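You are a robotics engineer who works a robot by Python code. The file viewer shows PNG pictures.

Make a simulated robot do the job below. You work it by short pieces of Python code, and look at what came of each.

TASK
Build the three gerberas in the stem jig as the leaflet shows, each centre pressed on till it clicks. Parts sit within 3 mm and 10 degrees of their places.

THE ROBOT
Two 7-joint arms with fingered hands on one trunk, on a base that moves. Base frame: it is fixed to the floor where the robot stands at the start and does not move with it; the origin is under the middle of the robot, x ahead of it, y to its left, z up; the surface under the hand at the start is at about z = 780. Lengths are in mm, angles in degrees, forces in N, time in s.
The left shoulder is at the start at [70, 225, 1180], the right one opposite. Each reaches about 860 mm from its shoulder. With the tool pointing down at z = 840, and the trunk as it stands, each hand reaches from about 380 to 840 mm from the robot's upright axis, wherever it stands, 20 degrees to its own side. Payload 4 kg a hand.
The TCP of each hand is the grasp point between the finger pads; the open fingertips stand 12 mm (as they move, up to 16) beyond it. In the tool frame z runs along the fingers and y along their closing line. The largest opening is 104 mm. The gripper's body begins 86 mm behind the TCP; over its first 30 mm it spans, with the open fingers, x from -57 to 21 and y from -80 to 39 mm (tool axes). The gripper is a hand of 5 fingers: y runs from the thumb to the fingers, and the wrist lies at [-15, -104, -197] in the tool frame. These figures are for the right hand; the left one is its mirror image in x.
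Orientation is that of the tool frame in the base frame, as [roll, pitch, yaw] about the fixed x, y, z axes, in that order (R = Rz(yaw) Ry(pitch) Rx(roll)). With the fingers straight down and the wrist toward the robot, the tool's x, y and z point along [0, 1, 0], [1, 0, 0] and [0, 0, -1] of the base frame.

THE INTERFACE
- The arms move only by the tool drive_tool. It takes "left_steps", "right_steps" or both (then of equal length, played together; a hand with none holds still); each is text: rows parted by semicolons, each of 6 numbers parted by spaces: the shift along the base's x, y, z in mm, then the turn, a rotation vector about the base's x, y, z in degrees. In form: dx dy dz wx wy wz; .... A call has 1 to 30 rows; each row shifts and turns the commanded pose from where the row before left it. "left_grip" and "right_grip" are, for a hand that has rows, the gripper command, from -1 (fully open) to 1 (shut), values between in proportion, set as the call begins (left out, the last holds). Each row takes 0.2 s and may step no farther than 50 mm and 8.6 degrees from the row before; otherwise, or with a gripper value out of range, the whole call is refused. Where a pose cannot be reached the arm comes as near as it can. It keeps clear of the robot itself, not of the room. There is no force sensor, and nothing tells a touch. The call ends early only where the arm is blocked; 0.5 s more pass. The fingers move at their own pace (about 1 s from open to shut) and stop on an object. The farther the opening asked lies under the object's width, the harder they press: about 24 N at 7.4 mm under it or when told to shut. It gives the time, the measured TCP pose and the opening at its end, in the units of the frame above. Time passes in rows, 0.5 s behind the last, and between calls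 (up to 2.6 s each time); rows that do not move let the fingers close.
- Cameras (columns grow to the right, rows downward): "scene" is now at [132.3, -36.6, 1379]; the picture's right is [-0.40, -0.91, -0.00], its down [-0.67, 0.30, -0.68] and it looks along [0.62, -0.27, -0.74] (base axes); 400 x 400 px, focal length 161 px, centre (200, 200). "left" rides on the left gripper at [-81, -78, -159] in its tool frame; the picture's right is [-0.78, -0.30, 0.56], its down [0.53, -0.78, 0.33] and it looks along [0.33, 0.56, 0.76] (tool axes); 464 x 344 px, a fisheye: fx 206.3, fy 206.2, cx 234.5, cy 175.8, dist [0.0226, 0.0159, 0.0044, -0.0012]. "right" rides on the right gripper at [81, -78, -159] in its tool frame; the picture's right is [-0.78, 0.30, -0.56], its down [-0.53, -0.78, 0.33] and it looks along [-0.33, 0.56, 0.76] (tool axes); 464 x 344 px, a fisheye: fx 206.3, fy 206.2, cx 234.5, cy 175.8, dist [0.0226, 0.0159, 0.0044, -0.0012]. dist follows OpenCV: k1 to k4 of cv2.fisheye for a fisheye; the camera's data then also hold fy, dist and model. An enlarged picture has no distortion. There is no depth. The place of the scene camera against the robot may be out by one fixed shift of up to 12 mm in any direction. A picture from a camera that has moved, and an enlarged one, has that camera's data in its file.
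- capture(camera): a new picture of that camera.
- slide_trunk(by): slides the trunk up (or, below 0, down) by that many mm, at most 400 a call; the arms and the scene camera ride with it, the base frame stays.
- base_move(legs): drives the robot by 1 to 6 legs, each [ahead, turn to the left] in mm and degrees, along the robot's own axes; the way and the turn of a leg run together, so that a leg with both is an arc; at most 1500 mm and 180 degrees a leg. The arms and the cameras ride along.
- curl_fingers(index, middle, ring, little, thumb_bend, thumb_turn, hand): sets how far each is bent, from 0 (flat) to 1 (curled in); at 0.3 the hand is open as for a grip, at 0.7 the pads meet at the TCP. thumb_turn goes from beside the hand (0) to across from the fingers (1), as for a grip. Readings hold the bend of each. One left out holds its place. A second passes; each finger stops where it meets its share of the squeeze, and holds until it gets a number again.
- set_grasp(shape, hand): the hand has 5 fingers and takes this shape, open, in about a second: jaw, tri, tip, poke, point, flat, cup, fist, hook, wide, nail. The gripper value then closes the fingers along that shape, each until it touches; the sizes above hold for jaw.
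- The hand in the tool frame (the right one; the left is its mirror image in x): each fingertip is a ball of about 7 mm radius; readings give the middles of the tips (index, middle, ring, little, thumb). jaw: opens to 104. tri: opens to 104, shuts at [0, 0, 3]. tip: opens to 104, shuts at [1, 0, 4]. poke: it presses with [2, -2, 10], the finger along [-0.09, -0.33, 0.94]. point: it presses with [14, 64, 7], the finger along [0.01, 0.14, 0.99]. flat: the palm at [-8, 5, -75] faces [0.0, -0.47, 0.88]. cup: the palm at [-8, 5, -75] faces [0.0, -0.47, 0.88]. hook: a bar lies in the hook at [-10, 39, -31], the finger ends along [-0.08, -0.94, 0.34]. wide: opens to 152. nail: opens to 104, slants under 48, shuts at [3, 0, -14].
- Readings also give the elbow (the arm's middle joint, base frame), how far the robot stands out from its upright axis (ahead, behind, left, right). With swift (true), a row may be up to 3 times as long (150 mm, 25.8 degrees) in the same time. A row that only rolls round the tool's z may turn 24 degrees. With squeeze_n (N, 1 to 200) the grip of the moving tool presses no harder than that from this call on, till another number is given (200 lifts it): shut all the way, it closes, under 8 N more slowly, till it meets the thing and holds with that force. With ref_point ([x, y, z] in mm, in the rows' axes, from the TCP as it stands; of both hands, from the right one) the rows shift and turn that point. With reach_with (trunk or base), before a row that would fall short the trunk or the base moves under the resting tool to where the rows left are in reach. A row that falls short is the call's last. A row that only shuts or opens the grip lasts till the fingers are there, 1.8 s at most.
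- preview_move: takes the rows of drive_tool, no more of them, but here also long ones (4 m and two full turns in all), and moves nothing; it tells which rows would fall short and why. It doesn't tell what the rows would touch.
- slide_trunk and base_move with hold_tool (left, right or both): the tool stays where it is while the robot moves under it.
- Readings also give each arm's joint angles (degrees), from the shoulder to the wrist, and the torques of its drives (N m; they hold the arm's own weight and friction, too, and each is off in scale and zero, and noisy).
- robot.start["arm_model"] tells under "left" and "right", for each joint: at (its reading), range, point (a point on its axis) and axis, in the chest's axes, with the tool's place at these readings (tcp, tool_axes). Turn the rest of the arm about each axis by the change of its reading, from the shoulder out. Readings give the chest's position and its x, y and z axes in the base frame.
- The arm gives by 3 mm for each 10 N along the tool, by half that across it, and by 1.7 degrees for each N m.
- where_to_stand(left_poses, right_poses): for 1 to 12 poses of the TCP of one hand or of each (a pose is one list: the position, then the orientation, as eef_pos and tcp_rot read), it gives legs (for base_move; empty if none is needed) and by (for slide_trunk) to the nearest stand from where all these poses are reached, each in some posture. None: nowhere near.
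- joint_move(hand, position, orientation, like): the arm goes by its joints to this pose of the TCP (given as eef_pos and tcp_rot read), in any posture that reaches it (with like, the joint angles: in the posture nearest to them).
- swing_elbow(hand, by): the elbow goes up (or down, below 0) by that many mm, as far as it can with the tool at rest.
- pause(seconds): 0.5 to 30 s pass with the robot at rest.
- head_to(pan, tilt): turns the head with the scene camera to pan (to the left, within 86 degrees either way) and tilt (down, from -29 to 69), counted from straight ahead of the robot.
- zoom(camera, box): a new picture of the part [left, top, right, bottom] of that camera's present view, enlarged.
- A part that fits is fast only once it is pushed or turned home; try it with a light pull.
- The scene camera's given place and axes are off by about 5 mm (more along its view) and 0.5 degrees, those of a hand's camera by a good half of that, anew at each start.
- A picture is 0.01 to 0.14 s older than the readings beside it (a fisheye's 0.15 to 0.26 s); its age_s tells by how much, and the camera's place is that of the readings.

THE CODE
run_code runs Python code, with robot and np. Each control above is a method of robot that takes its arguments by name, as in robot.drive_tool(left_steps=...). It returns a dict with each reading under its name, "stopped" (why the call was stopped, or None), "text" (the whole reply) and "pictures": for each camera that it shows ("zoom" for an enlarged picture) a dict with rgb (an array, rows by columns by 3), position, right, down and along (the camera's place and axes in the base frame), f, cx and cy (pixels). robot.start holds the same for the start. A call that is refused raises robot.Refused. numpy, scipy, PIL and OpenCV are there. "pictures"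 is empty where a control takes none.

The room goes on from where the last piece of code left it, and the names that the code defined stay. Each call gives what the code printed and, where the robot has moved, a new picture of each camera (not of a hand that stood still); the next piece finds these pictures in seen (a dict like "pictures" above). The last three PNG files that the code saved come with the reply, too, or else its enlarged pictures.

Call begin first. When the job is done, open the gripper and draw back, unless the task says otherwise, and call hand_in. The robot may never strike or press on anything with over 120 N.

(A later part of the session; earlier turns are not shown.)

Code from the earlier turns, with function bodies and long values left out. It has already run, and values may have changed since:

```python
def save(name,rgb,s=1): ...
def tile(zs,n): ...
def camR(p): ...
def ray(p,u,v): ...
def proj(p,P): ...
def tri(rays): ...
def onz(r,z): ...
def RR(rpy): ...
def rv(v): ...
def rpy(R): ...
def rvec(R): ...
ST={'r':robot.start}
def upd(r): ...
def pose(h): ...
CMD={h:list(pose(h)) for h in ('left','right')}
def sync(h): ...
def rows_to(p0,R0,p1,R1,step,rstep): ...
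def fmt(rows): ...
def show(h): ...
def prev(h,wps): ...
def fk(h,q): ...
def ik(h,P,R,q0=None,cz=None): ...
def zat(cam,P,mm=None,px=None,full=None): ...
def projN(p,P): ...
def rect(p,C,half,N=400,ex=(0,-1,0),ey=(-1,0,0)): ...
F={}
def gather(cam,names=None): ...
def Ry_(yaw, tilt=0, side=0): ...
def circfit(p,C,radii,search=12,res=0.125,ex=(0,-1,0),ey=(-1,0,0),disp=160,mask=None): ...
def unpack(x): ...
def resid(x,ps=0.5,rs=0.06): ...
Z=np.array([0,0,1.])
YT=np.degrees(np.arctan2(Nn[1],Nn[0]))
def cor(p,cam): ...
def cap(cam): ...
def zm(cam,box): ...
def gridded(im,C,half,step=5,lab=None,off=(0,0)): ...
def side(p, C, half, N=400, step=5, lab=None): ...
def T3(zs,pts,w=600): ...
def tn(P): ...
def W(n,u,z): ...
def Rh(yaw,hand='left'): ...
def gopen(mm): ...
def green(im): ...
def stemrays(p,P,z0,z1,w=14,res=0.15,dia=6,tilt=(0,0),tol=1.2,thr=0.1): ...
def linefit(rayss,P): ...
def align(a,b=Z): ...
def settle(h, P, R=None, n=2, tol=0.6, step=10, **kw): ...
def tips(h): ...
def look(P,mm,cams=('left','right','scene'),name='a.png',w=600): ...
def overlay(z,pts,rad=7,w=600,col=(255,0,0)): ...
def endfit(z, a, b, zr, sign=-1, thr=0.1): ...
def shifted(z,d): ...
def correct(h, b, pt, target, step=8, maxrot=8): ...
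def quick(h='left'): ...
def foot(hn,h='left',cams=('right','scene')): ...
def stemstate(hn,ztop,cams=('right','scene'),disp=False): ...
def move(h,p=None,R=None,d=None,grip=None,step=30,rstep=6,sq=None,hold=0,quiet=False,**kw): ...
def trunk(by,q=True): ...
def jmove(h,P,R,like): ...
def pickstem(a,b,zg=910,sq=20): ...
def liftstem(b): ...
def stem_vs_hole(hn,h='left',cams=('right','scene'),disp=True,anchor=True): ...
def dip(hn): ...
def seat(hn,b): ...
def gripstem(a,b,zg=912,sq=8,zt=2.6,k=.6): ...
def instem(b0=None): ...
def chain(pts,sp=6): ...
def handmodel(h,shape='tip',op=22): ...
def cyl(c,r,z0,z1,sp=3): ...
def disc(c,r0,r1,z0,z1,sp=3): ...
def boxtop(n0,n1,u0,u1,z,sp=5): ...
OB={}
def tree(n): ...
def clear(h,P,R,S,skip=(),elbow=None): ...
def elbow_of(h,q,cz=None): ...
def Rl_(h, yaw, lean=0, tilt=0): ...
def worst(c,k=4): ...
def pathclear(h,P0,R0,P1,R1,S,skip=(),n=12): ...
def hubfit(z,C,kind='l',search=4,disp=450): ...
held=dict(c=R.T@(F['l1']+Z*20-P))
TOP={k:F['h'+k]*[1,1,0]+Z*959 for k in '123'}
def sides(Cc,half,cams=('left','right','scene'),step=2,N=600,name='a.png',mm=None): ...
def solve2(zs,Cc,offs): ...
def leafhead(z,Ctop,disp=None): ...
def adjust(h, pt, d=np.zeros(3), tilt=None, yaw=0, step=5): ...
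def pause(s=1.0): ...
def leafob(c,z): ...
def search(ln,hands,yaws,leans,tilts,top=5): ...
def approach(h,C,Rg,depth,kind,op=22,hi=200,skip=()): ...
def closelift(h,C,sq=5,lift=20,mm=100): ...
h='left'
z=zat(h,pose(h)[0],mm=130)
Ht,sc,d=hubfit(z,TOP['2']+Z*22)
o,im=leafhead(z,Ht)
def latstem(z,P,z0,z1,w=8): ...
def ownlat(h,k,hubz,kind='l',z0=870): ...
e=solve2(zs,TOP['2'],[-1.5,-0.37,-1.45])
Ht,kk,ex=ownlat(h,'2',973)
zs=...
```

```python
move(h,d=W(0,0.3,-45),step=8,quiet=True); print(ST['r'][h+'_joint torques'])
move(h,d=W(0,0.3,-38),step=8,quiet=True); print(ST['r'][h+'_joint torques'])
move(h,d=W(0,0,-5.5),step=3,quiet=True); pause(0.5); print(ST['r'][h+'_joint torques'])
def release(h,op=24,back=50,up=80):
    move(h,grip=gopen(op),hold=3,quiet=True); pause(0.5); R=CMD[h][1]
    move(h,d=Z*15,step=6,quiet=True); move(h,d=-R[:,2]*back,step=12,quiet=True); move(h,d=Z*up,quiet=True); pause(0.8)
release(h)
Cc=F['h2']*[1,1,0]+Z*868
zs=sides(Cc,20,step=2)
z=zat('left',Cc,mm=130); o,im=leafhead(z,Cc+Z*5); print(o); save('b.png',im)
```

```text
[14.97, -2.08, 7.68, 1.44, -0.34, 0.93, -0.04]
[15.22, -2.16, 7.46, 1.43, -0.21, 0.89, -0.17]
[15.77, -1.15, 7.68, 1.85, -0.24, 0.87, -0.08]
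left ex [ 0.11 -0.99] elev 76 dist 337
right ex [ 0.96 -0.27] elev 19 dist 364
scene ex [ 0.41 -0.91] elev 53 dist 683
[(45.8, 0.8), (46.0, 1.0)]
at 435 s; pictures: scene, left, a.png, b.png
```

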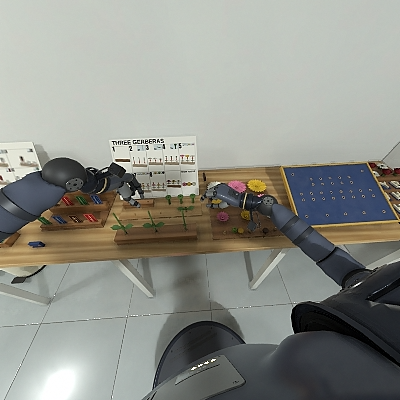

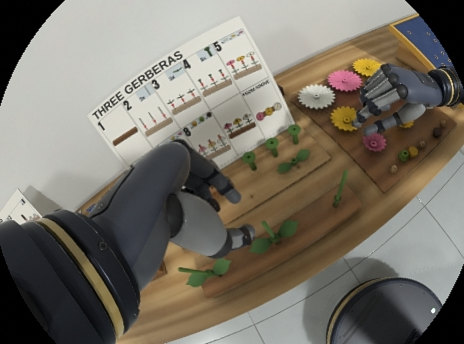

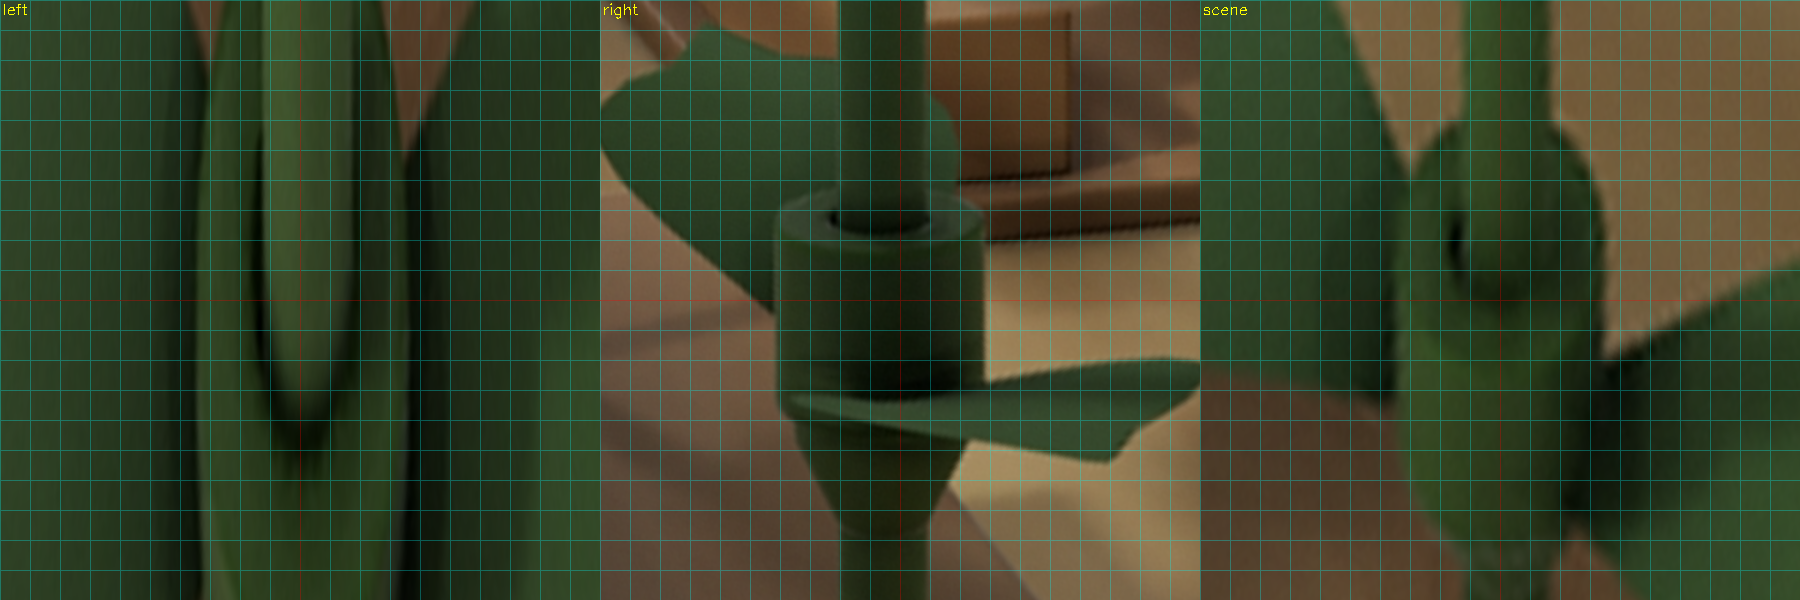

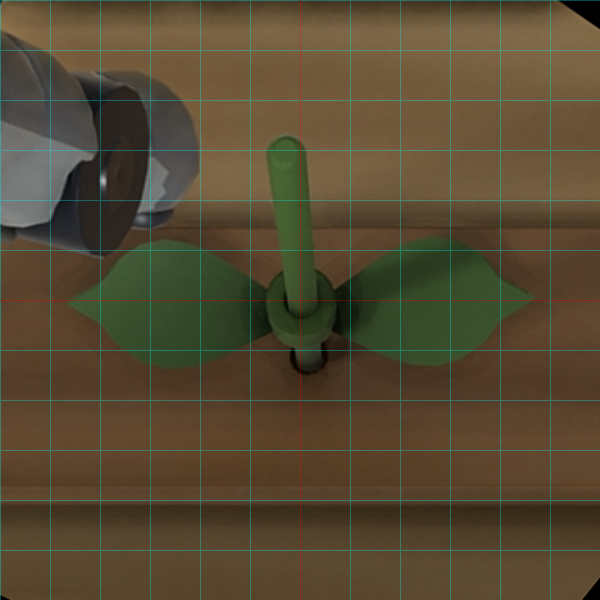

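```python
OB.pop('l2'); OB['leaf2']=leafob(F['h2'],862)
h='right'; S_=handmodel(h,op=20)
for yaw in (-20,-25,-30):
    for lean,tilt in ((0,0),(0,4),(5,0),(5,4),(10,4)):
        R=Rl_(h,yaw,lean,tilt); P=F['l3']-Z*3.2-R[:,2]*3.4; q=ik(h,P,R,q0=[50,20,-60,60,30,-50,50])
        c=clear(h,P,R,S_,('table',),elbow_of(h,q[0])); c.pop('table'); print(yaw,lean,tilt,worst(c,5),q[0])
for P,R in ((W(690,330,960),Ry_(YT-80,45)),(W(660,330,980),Ry_(YT-70,40))):
    q=ik('left',P,R); print(q,tn(P+R@np.array([-81,-78,-159])),pathclear('left',*pose('left'),P,R,handmodel('left')))
```

```text
-20 0 0 [('peg3', 0.4), ('l3', 5.6), ('c2', 5.7), ('stem3', 9.3), ('c3', 9.3)] [ 58.  23. -77.  72.  25. -82.  94.]
-20 0 4 [('stem3', -3.2), ('peg3', -0.4), ('l3', 5.4), ('c2', 5.5), ('c3', 11.0)] [ 54.  21. -72.  73.  16. -84.  93.]
-20 5 0 [('peg3', 0.3), ('stem3', 0.9), ('l3', 5.7), ('c3', 6.6), ('c2', 9.1)] [ 53.  24. -70.  76.  20. -80.  94.]
-20 5 4 [('stem3', -11.1), ('peg3', -0.5), ('l3', 5.4), ('c3', 8.3), ('c2', 9.0)] [ 46.  22. -61.  77.   9. -82.  90.]
-20 10 4 [('stem3', -17.9), ('peg3', -0.5), ('l3', 5.5), ('c3', 5.7), ('c2', 12.5)] [ 39.  21. -50.  80.   2. -79.  86.]
-25 0 0 [('peg3', 1.3), ('l3', 4.4), ('c3', 6.4), ('c2', 9.0), ('stem3', 10.0)] [ 60.  21. -79.  70.  27. -84.  99.]
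-25 0 4 [('stem3', -2.1), ('peg3', 0.6), ('l3', 4.1), ('c3', 8.2), ('c2', 8.5)] [ 56.  20. -75.  71.  19. -86.  99.]
-25 5 0 [('peg3', 1.2), ('stem3', 3.5), ('c3', 3.8), ('l3', 4.4), ('c2', 12.4)] [ 54.  23. -71.  74.  20. -83.  99.]
-25 5 4 [('stem3', -8.3), ('peg3', 0.6), ('l3', 4.2), ('c3', 5.9), ('c2', 12.0)] [ 47.  20. -62.  75.   8. -85.  94.]
-25 10 4 [('stem3', -17.7), ('peg3', 0.5), ('c3', 3.9), ('l3', 4.3), ('c2', 15.5)] [ 38.  17. -47.  79.  -2. -82.  88.]
-30 0 0 [('peg3', 2.3), ('l3', 3.1), ('c3', 3.6), ('stem3', 11.9), ('c2', 12.3)] [ 61.  20. -81.  68.  29. -86. 103.]
-30 0 4 [('peg3', 1.7), ('stem3', 1.9), ('l3', 2.9), ('c3', 5.7), ('c2', 11.6)] [ 59.  19. -78.  68.  22. -88. 104.]
-30 5 0 [('c3', 1.5), ('peg3', 2.3), ('l3', 3.2), ('stem3', 4.9), ('c2', 15.6)] [ 56.  22. -73.  72.  22. -85. 104.]
-30 5 4 [('stem3', -8.1), ('peg3', 1.7), ('l3', 3.0), ('c3', 3.9), ('c2', 15.0)] [ 49.  19. -64.  73.   9. -88.  99.]
-30 10 4 [('stem3', -14.7), ('peg3', 1.6), ('c3', 2.2), ('l3', 3.1), ('c2', 18.5)] [ 37.  14. -43.  77.  -7. -85.  89.]
(array([  75.,    8.,  -73.,    7.,  153.,  -87., -107.]), 101.0, 5) [ 581.13  480.97 1017.28] [('stem2', 46.2), ('stem1', 57.1), ('cards', 68.6), ('leaf1', 113.1), ('leaf2', 114.1)]
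(array([  76.,    9.,  -65.,    7.,  142.,  -84., -102.]), 44.7, 5) [ 528.49  454.48 1051.66] [('stem2', 47.9), ('stem1', 55.7), ('cards', 99.6), ('leaf1', 116.6), ('leaf2', 117.9)]
at 435 s; pictures: none, as the robot has not moved
```

```python
PO,RO=W(560,440,945),Ry_(YT-50,48)
print(ik('left',PO,RO),tn(PO+RO@np.array([-81,-78,-159])),pathclear('left',W(560,440,1030),RO,PO,RO,handmodel('left')))
move('left',W(560,440,1040),RO,quiet=True); move('left',PO)
Rg=Rl_(h,-25,0,0)
move(h,W(570,-30,1060),quiet=True); move(h,F['l3']+Z*230,Rg)
r=upd(robot.swing_elbow(hand=h,by=120)); pause(0.5); show(h); print(tn(np.array(ST['r'][h+'_elbow'])))
```

```text
(array([ 61.,  35., -65.,  35., -21.,  72.,  76.]), 0.0, 33) [388.45 518.43 993.43] [('cards', 62.7), ('leaf1', 104.7), ('stem1', 118.0), ('table', 137.5), ('jig', 137.7)]
left t 439.0 pos [675.5 220.  944.9] err [-1.74 -0.33 -0.1 ] rerr [-0.32 -0.01  0.24] open 22.4 q [ 53.  30. -35.  36. 133. -76. -97.]
right t 444.3 pos [ 643.5 -176.6 1030.4] err [-0.39 -2.12  1.58] rerr [-0.   -0.    0.24] open 20.3 q [  63.   16.  -44.   84.   14. -115.   72.]
right t 446.4 pos [ 644.  -176.4 1030.3] err [ 0.11 -1.92  1.48] rerr [-0.07 -0.07  0.24] open 20.3 q [  87.   27.  -83.   84.   50. -101.   96.]
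[ 472.24 -209.65 1200.7 ]
at 446 s; pictures: scene, right, left
```

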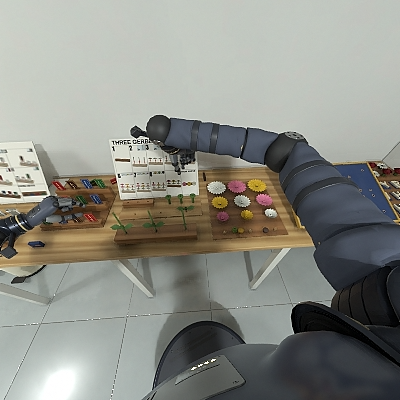

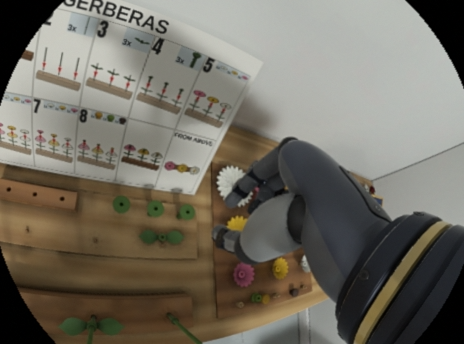

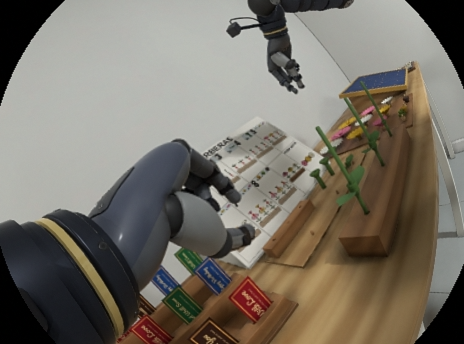

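```python
Pg=F['l3']-Z*3.2-Rg[:,2]*3.4+Rg[:,1]*0.3
move(h,Pg+Z*90); print(worst(clear(h,Pg,Rg,S_,(),np.array(ST['r'][h+'_elbow'])-Z*45),6))
settle(h,Pg+Z*22,step=15)
z=zat(h,F['l3'],mm=60); H,sc,d=hubfit(z,F['l3']); print('seen',tn(H-F['l3']),sc)
zs=look(F['l3']+W(20,0,30),130); zs=look(TOP['3']+Z*10,130,name='b.png',cams=('left','scene'))
```

```text
right t 448.0 pos [ 644.2 -175.7  889.6] err [ 0.1  -1.01  0.58] rerr [-0.14  0.    0.24] open 20.3 q [ 75.  26. -89.  80.  41. -89. 102.]
[('peg3', 1.2), ('table', 2.7), ('l3', 4.5), ('c3', 6.1), ('c2', 9.1), ('stem3', 14.7)]
right at [662.34  57.64 818.8 ] miss [-2.52 -0.08 -2.22] rerr [-0.07 -0.07  0.24] open 20.3 q [ 69.  23. -92.  73.  37. -83. 105.] elb [ 451. -191. 1104.]
seen [ 0.57 -2.29  0.  ] 0.23153327405452728
at 452 s; pictures: scene, right, a.png, b.png
```

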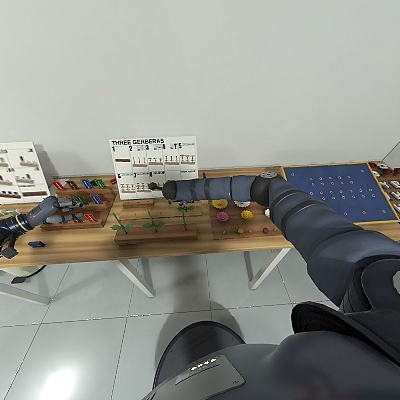

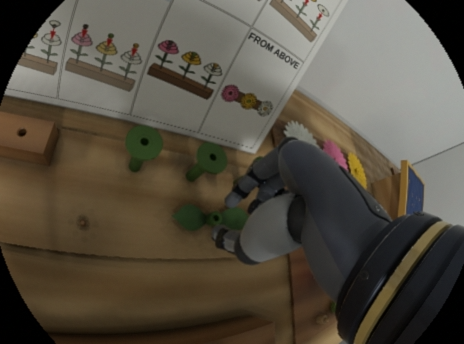

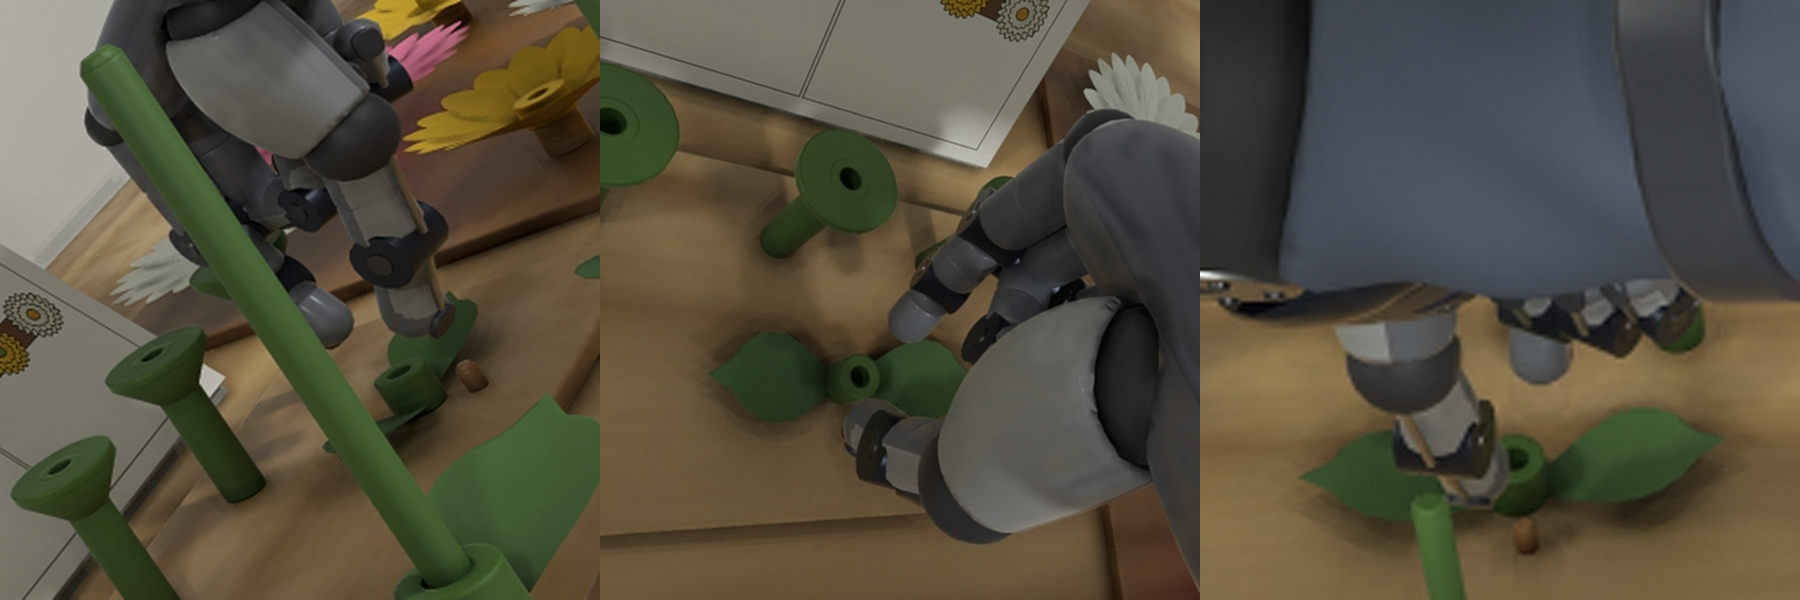

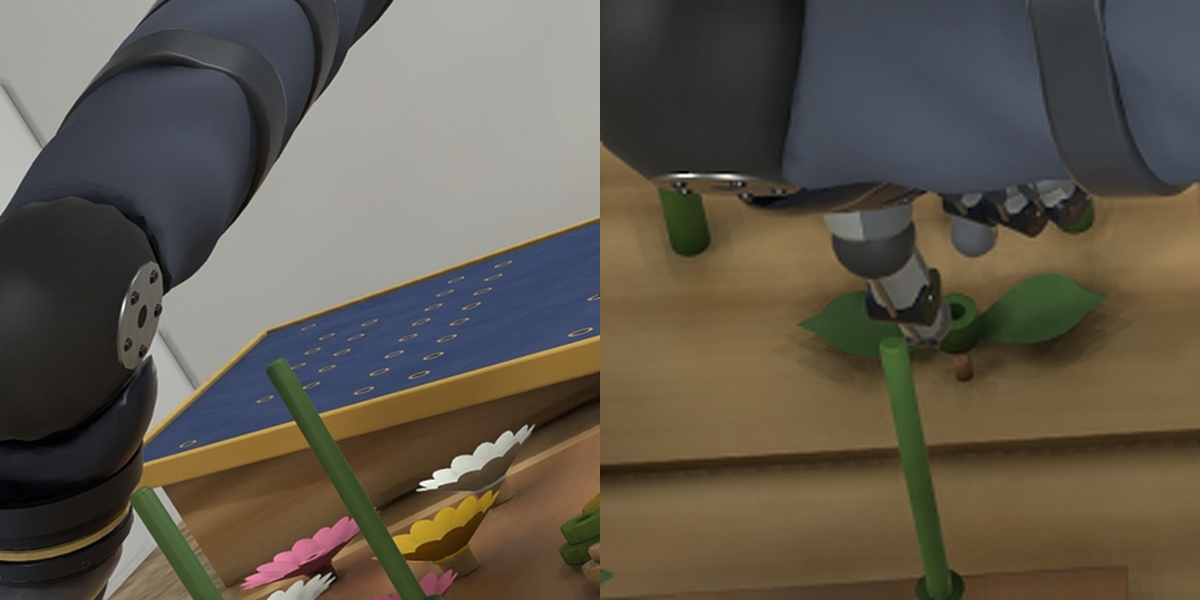

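```python
def rel(h,target,step=6):
    move(h,d=np.array(target)-pose(h)[0],step=step,quiet=True); pause(0.6)
    print(h,'miss',tn(pose(h)[0]-target))
Pg=H-Z*3.2-Rg[:,2]*3.4+Rg[:,1]*0.3
rel(h,Pg+Z*8); z=zat(h,F['l3'],mm=60); H,sc,d=hubfit(z,F['l3']); print('seen',tn(H-F['l3']),sc)
Pg=H-Z*3.2-Rg[:,2]*3.4+Rg[:,1]*0.3; rel(h,Pg)
z=zat(h,F['l3'],mm=60); H,sc,d=hubfit(z,F['l3']); P,R=pose(h); print('in tool',R.T@(H-P),sc)
zs=look(F['l3']+W(10,0,10),90)
```

```text
right miss [0.45 0.1  1.78]
seen [ 1.21 -1.42  0.  ] 0.22524772584438324
right miss [-0.39 -0.53  0.18]
in tool [-0.49 -1.16  0.38] 0.22758616507053375
at 455 s; pictures: scene, right, a.png
```

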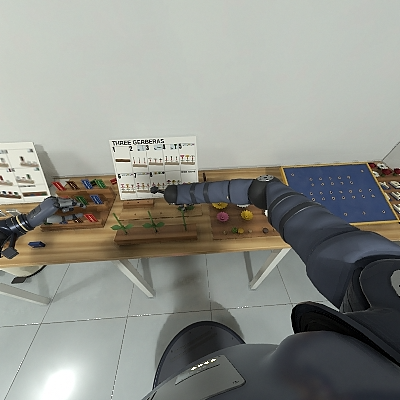

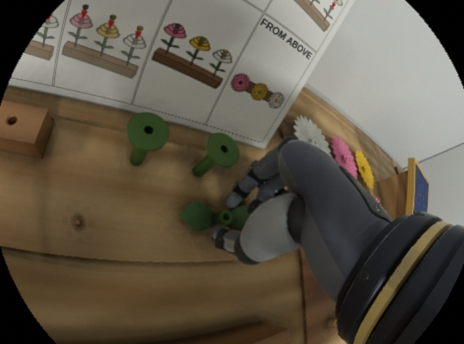

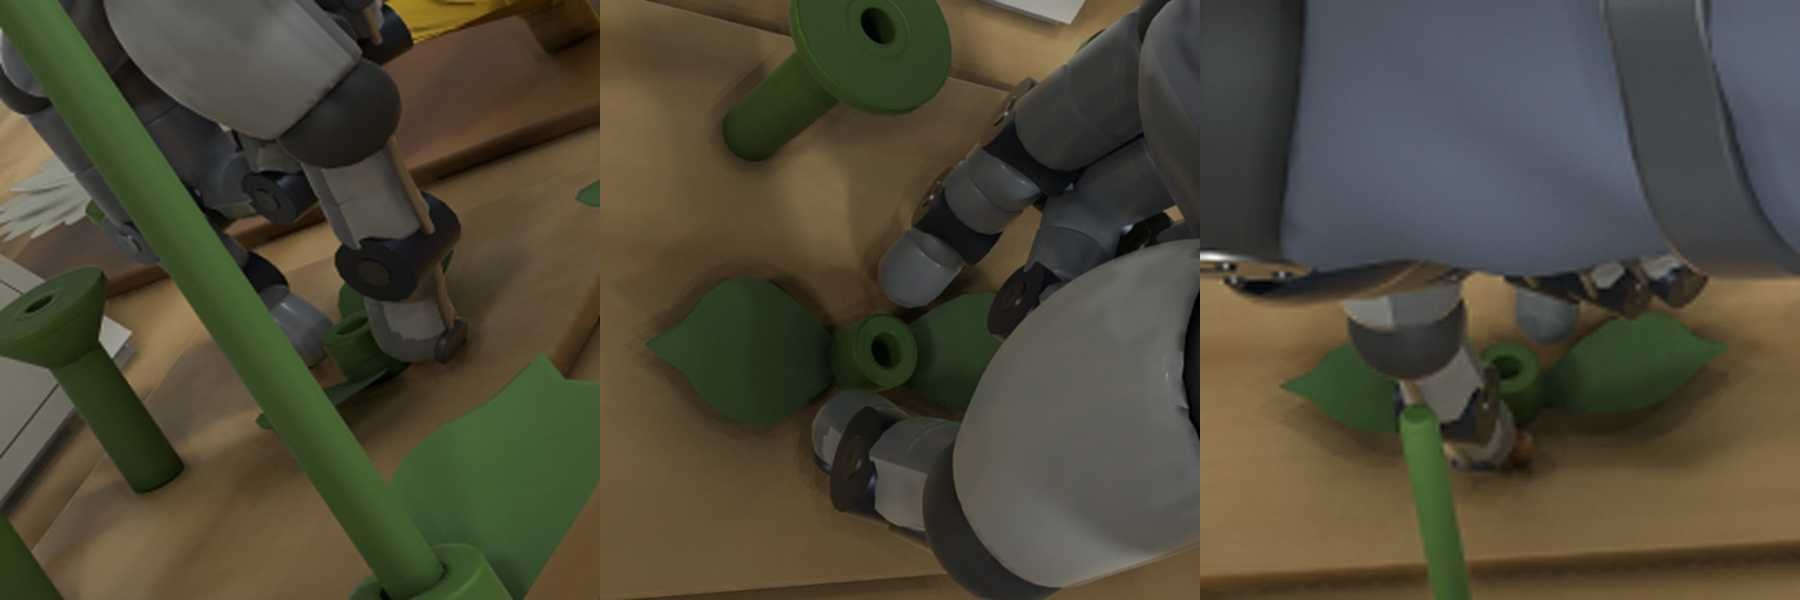

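```python
zs=closelift(h,H)
assert ST['r'][h+'_opening']>7
move(h,d=Z*185,step=20,quiet=True)
TOP['3']=F['h3']*[1,1,0]+W(-2.5,3,959)
rel(h,TOP['3']+Z*(12+10)-CMD[h][1]@held['c'],step=20); show(h)
zs=sides(TOP['3']+Z*8,20)
z=zat(h,pose(h)[0],mm=130); Ht,sc,d=hubfit(z,TOP['3']+Z*22); print(tn(Ht-TOP['3']),sc)
o,im=leafhead(z,Ht); print(o); save('c.png',im)
Ht,kk,ex=ownlat(h,'3',981)
```

```text
[  1.2  10.9   3.8  -8.   -2.5 -55.5   0.9 -14.1   2.8] 6.9
[  0.7  10.    4.5  -8.   -3.6 -53.2  -0.1 -14.3   4.7] 5.8
Traceback (most recent call last):
  File "code74", line 3, in <module>
    assert ST['r'][h+'_opening']>7
           ^^^^^^^^^^^^^^^^^^^^^^^
AssertionError
at 461 s; pictures: scene, right, b.png
```

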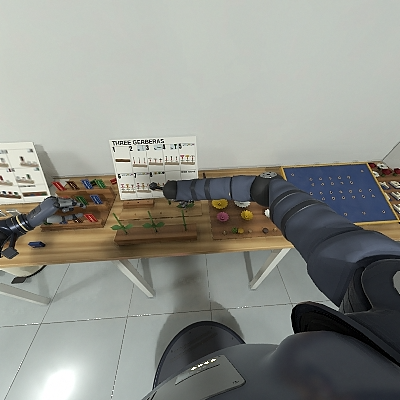

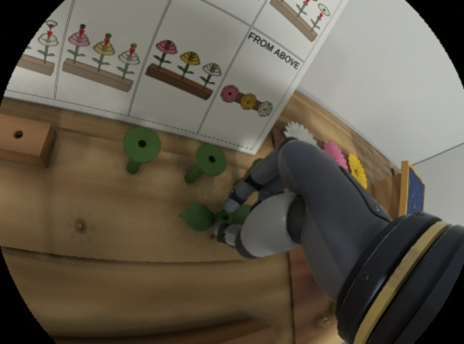

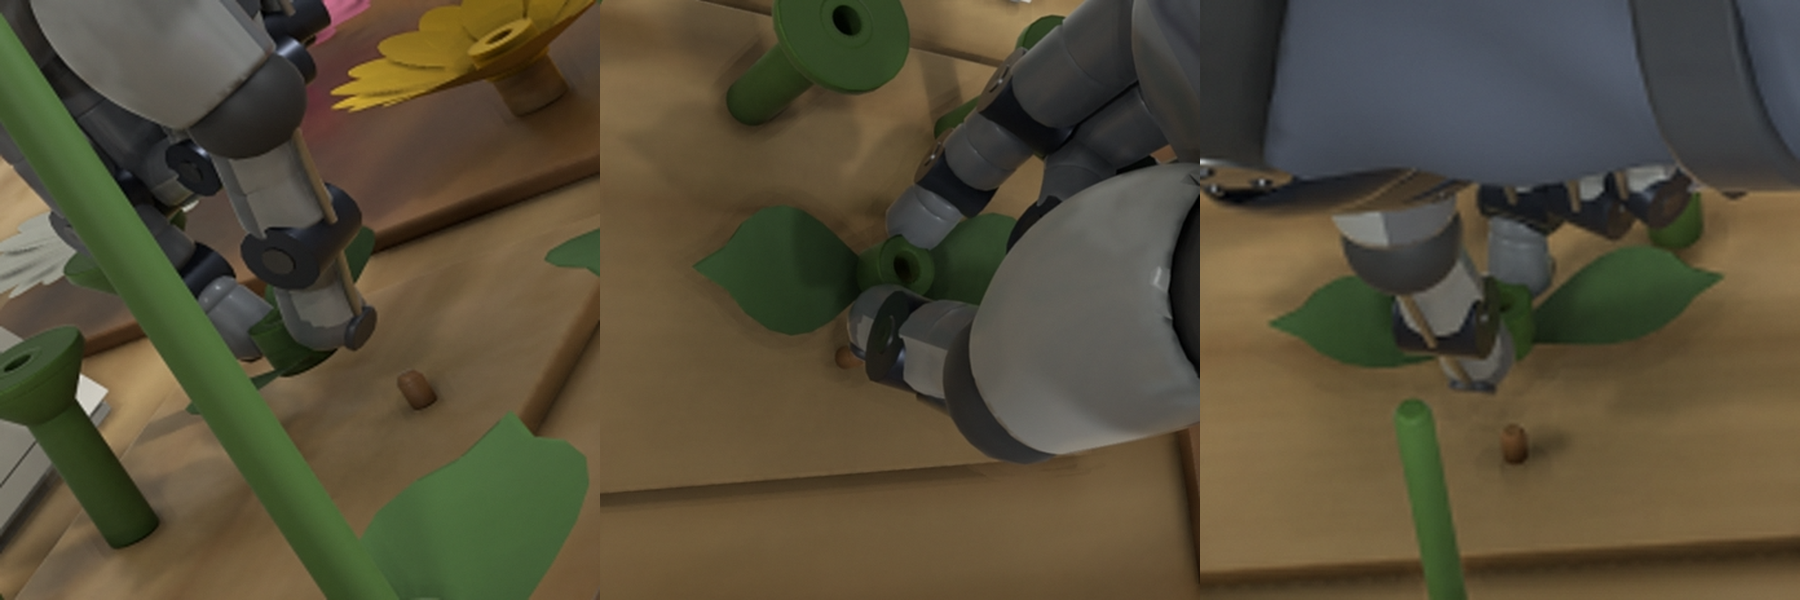

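```python
move(h,d=Z*185,step=20,quiet=True)
TOP['3']=F['h3']*[1,1,0]+W(-2.5,3,959)
rel(h,TOP['3']+Z*(12+10)-CMD[h][1]@held['c'],step=20); show(h)
zs=sides(TOP['3']+Z*8,20)
z=zat(h,pose(h)[0],mm=130); Ht,sc,d=hubfit(z,TOP['3']+Z*22); print(tn(Ht-TOP['3']),sc)
o,im=leafhead(z,Ht); print(o); save('c.png',im)
Ht,kk,ex=ownlat(h,'3',981)
```

```text
right miss [ 1.31 -0.47  0.52]
right t 466.4 pos [ 512.9 -125.4  982.3] err [ 0.49 -1.33  1.2 ] rerr [0.   0.   0.34] open 6.4 q [  93.   28.  -99.  111.   60. -105.  126.]
left ex [-0.96 -0.28] elev 3 dist 482
right ex [-0.95 -0.3 ] elev 58 dist 201
scene ex [ 0.13 -0.99] elev 49 dist 580
[ 3.17  1.96 22.  ] 0.21108628809452057
[(49.1, 20.5), (32.6, 19.0)]
own: hub -3.61 stem [ 0.02 -0.52] (47, -80, -57) ex [-0.95 -0.3 ] sc 0.21 Ht [ 3.17  1.96 22.  ]
at 466 s; pictures: scene, right, a.png, c.png
```

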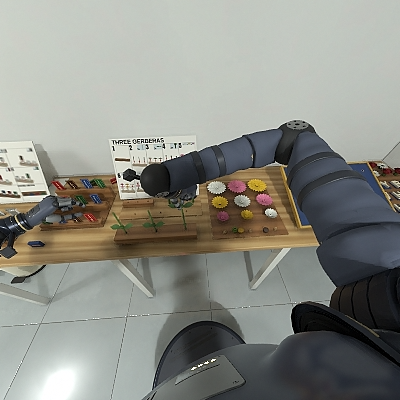

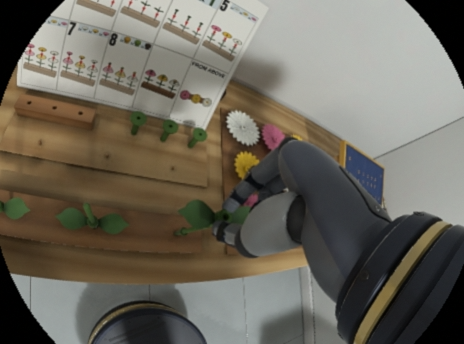

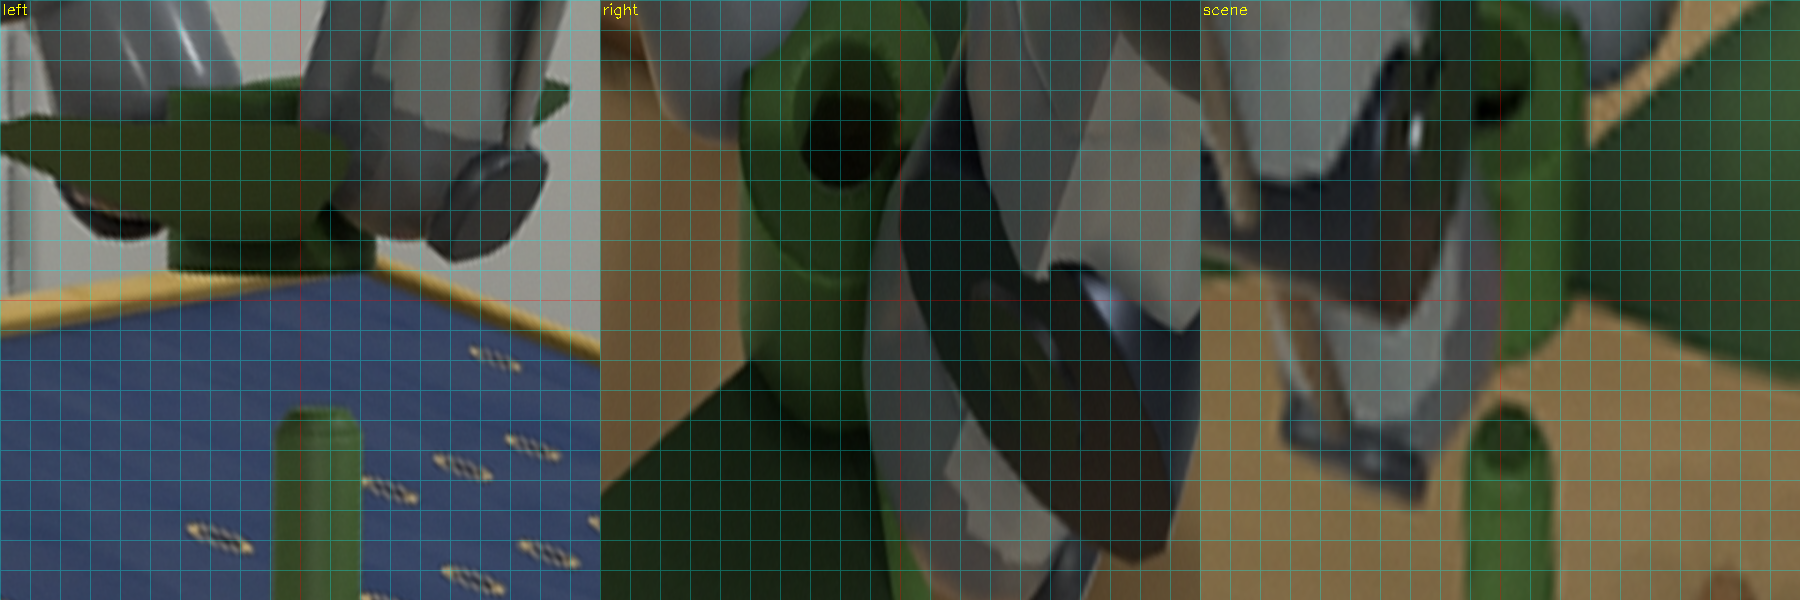

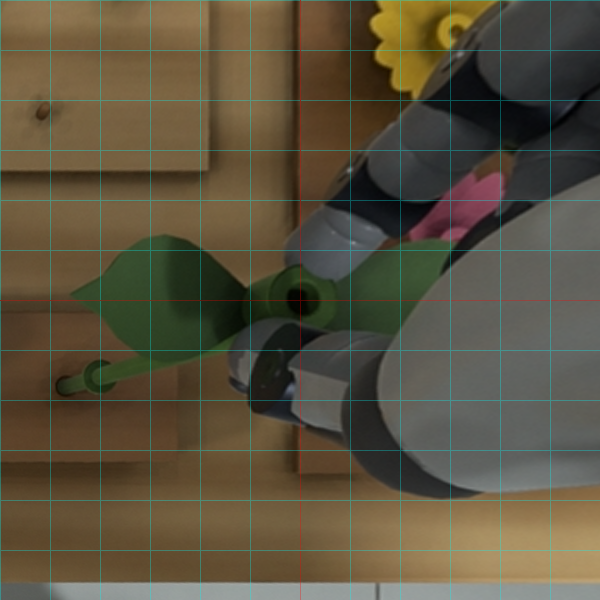

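```python
e=solve2(zs,TOP['3'],[-3.0,-3.1,-1.9]); print(tn(e))
adjust(h,TOP['3']+Z*10,-e-Z*7,W(0,0.03,0),1)
zs=sides(TOP['3']+Z*3,15,step=1,mm=45)
```

```text
[2.5  2.24 0.  ]
left ex [-0.96 -0.28] elev 4 dist 482
right ex [-0.93 -0.38] elev 60 dist 199
scene ex [ 0.13 -0.99] elev 50 dist 584
at 468 s; pictures: scene, right, a.png
```

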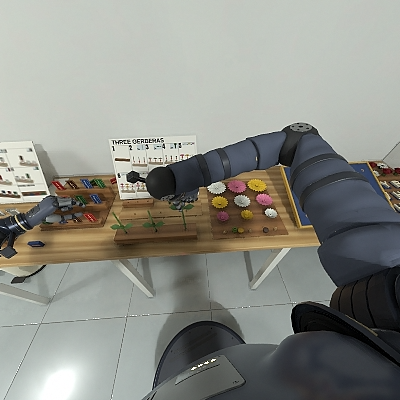

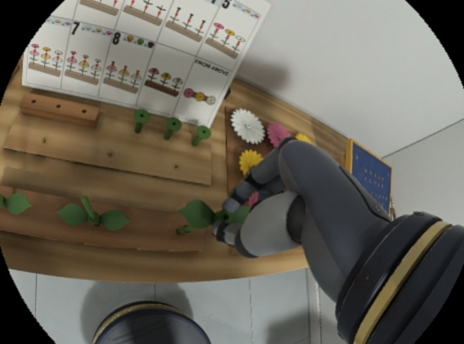

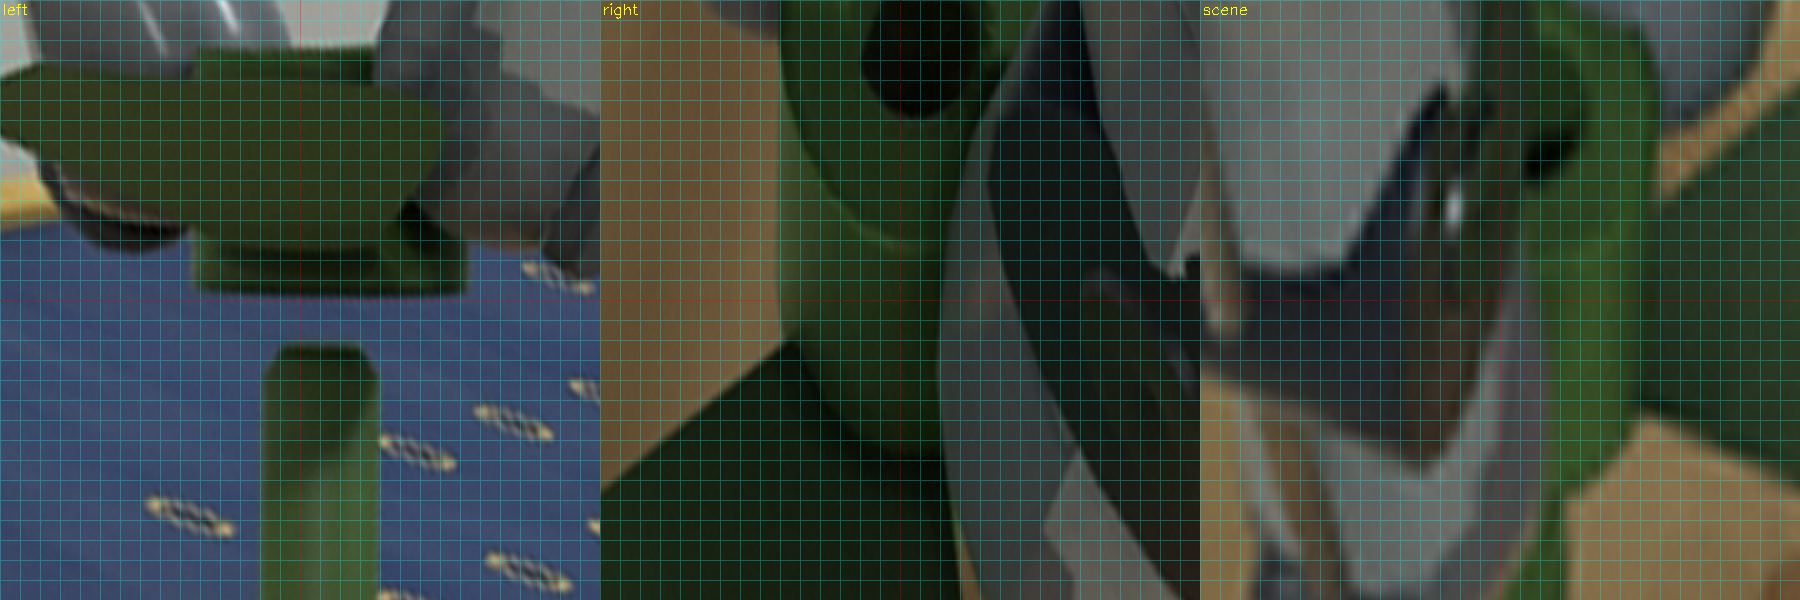

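```python
e=solve2(zs,TOP['3'],[0.5,None,0]); move(h,d=-e*0.8,quiet=True)
print(ST['r'][h+'_joint torques']); move(h,d=-Z*17,step=2.5,quiet=True); pause(0.5); print(ST['r'][h+'_joint torques'])
zs=sides(TOP['3']-Z*3,20,step=2)
```

```text
[12.67, -0.82, 4.73, 0.66, -0.49, -0.24, 0.05]
[13.71, -0.29, 4.57, 1.15, -0.43, -0.23, 0.08]
left ex [-0.96 -0.28] elev 4 dist 483
right ex [-0.93 -0.38] elev 58 dist 191
scene ex [ 0.13 -0.99] elev 50 dist 589
at 470 s; pictures: scene, right, a.png
```

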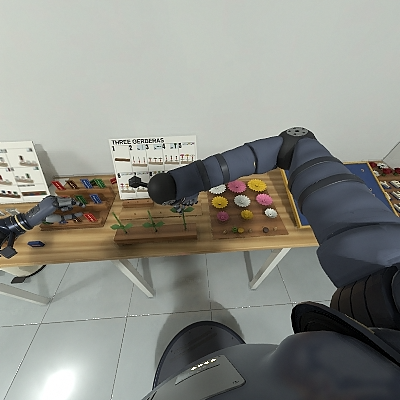

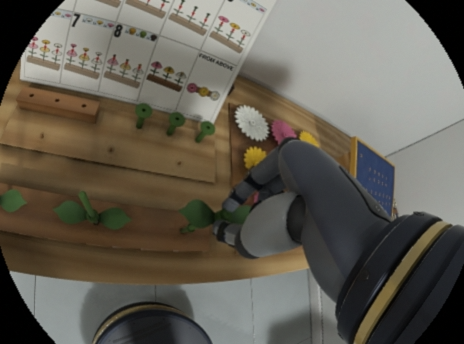

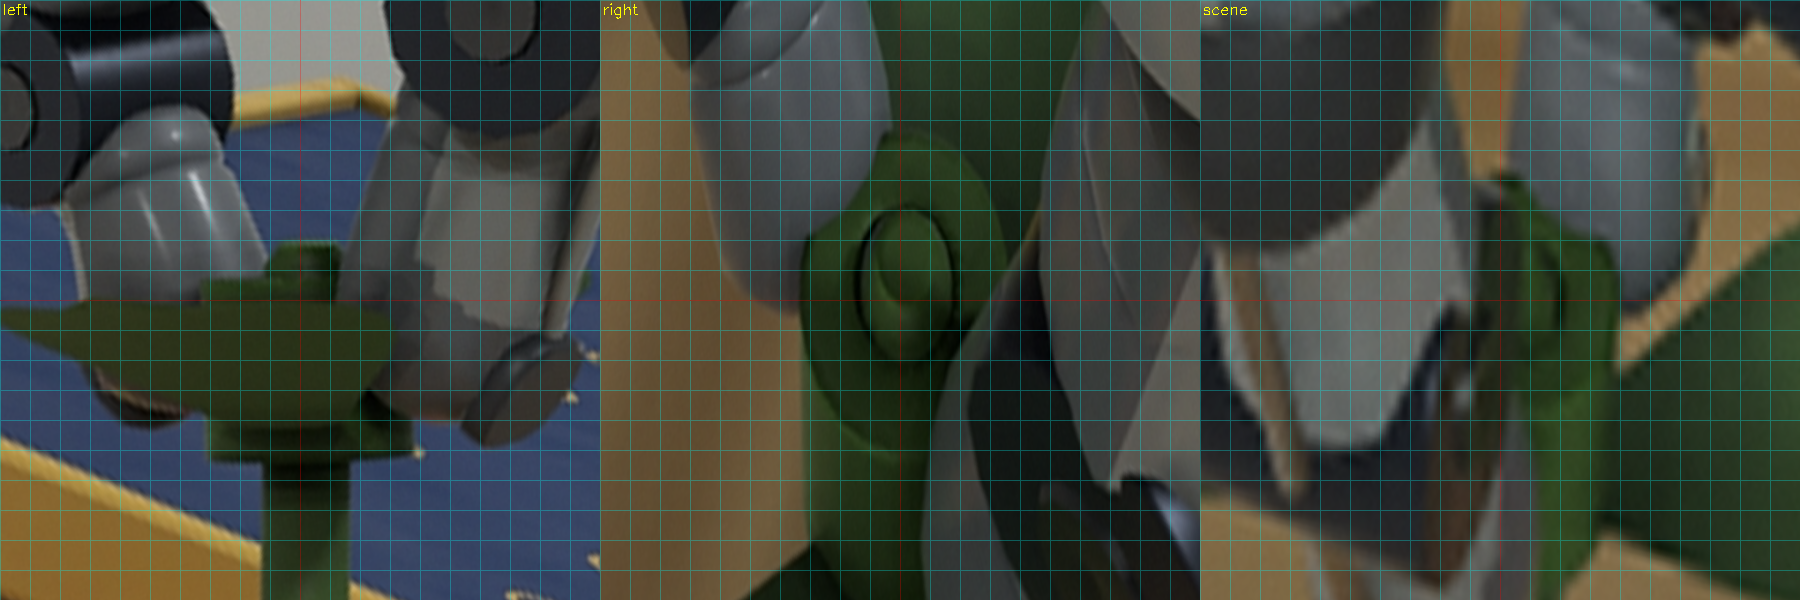

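```python
move(h,d=W(2.3,-2.8,-8),step=3,quiet=True,sq=3); pause(0.5)
P,R=pose(h); piv=P+R@np.array([0.4,-1.5,4])
Rn=Rl_(h,-24,20); Q=Rn@CMD[h][1].T
print(ik(h,P,Rn))
move(h,CMD[h][0]+(piv+Q@(P-piv)-P),Rn,rstep=2,quiet=True); pause(0.8); show(h)
zs=sides(F['h3']*[1,1,0]+Z*948,25,step=2)
P,R=pose(h); S_=handmodel(h,op=10); S_=S_[S_[:,2]<-20]
for dz in (0,30,50,70,76): print(dz,worst(clear(h,P-Z*dz,R,S_,elbow=np.array(ST['r'][h+'_elbow'])-Z*dz/2),3))
```

```text
(array([ 74.,  40., -90., 124.,  34., -97., 132.]), 0.0, 18)
right t 474.9 pos [ 509.7 -129.9  950.1] err [-0.17  0.11  1.36] rerr [-0.05 -0.34  0.13] open 6.1 q [  85.   39. -102.  124.   38.  -93.  140.]
left ex [-0.96 -0.29] elev 5 dist 487
right ex [-0.55 -0.83] elev 67 dist 192
scene ex [ 0.12 -0.99] elev 51 dist 600
0 [('stem3', 17.6), ('stem2', 114.7), ('leaf2', 117.5)]
30 [('stem3', 10.0), ('leaf2', 96.6), ('jig', 112.9)]
50 [('stem3', 10.0), ('leaf2', 85.4), ('jig', 92.9)]
70 [('stem3', 10.0), ('jig', 72.9), ('leaf2', 77.4)]
76 [('stem3', 10.0), ('jig', 66.9), ('leaf2', 75.8)]
at 475 s; pictures: scene, right, a.png
```

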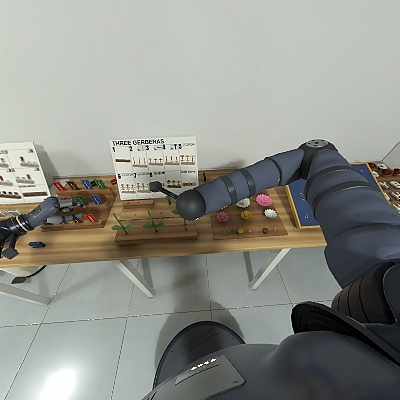

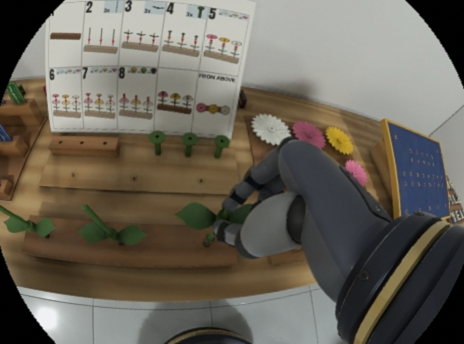

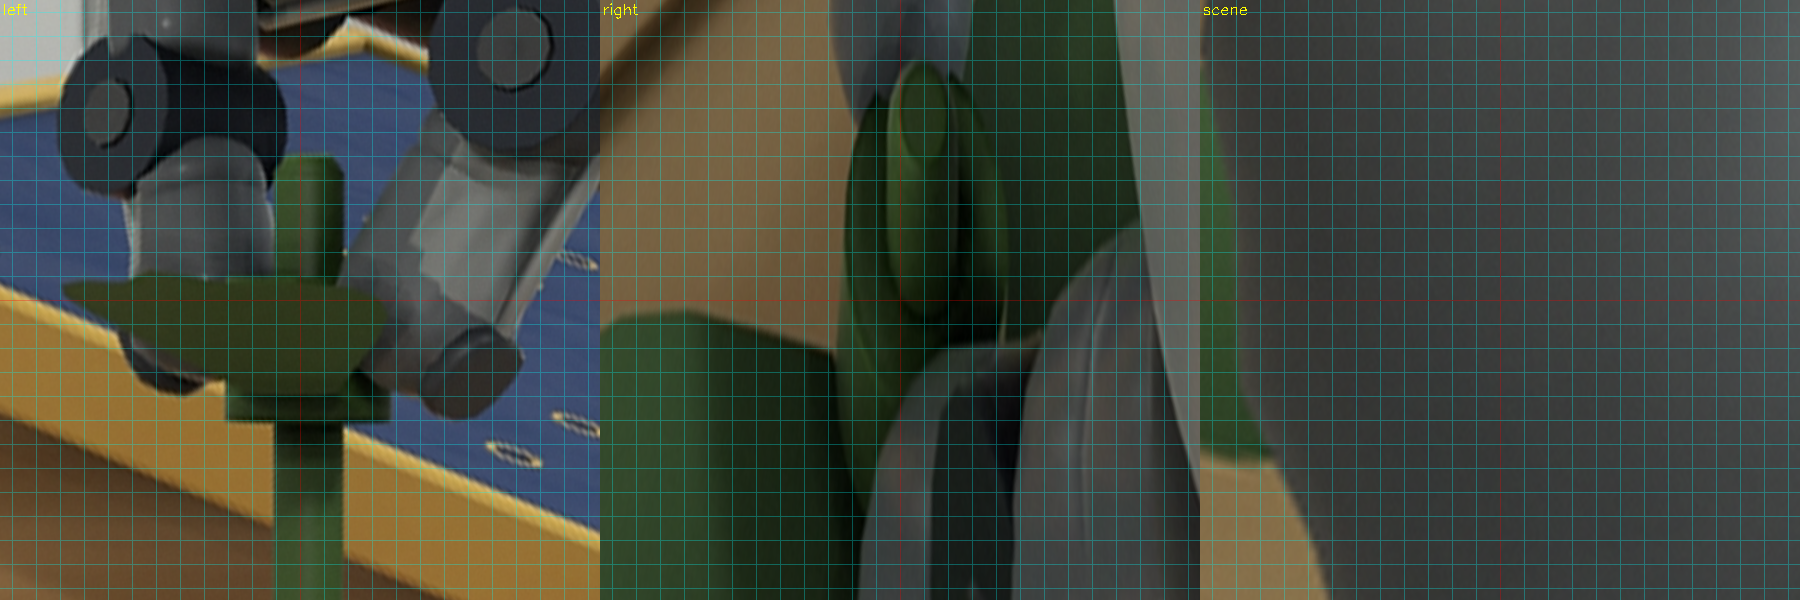

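```python
move(h,d=-Z*35,step=7,quiet=True); print(ST['r'][h+'_joint torques'])
move(h,d=-Z*36,step=7,quiet=True); pause(0.5); print(ST['r'][h+'_joint torques'])
Cc=F['h3']*[1,1,0]+Z*868
zs=sides(Cc,20,step=2,cams=('left','right'))
z=zat(h,Cc,mm=130); o,im=leafhead(z,Cc+Z*11); print(o); save('b.png',im)
```

```text
[11.47, 0.36, 4.07, 3.24, -0.58, -0.11, 0.08]
[11.65, 0.13, 4.12, 3.24, -0.49, -0.17, 0.06]
left ex [-0.96 -0.29] elev 15 dist 501
right ex [-0.55 -0.83] elev 68 dist 200
[(42.6, -2.2), (32.4, 18.0)]
at 479 s; pictures: scene, right, a.png, b.png
```

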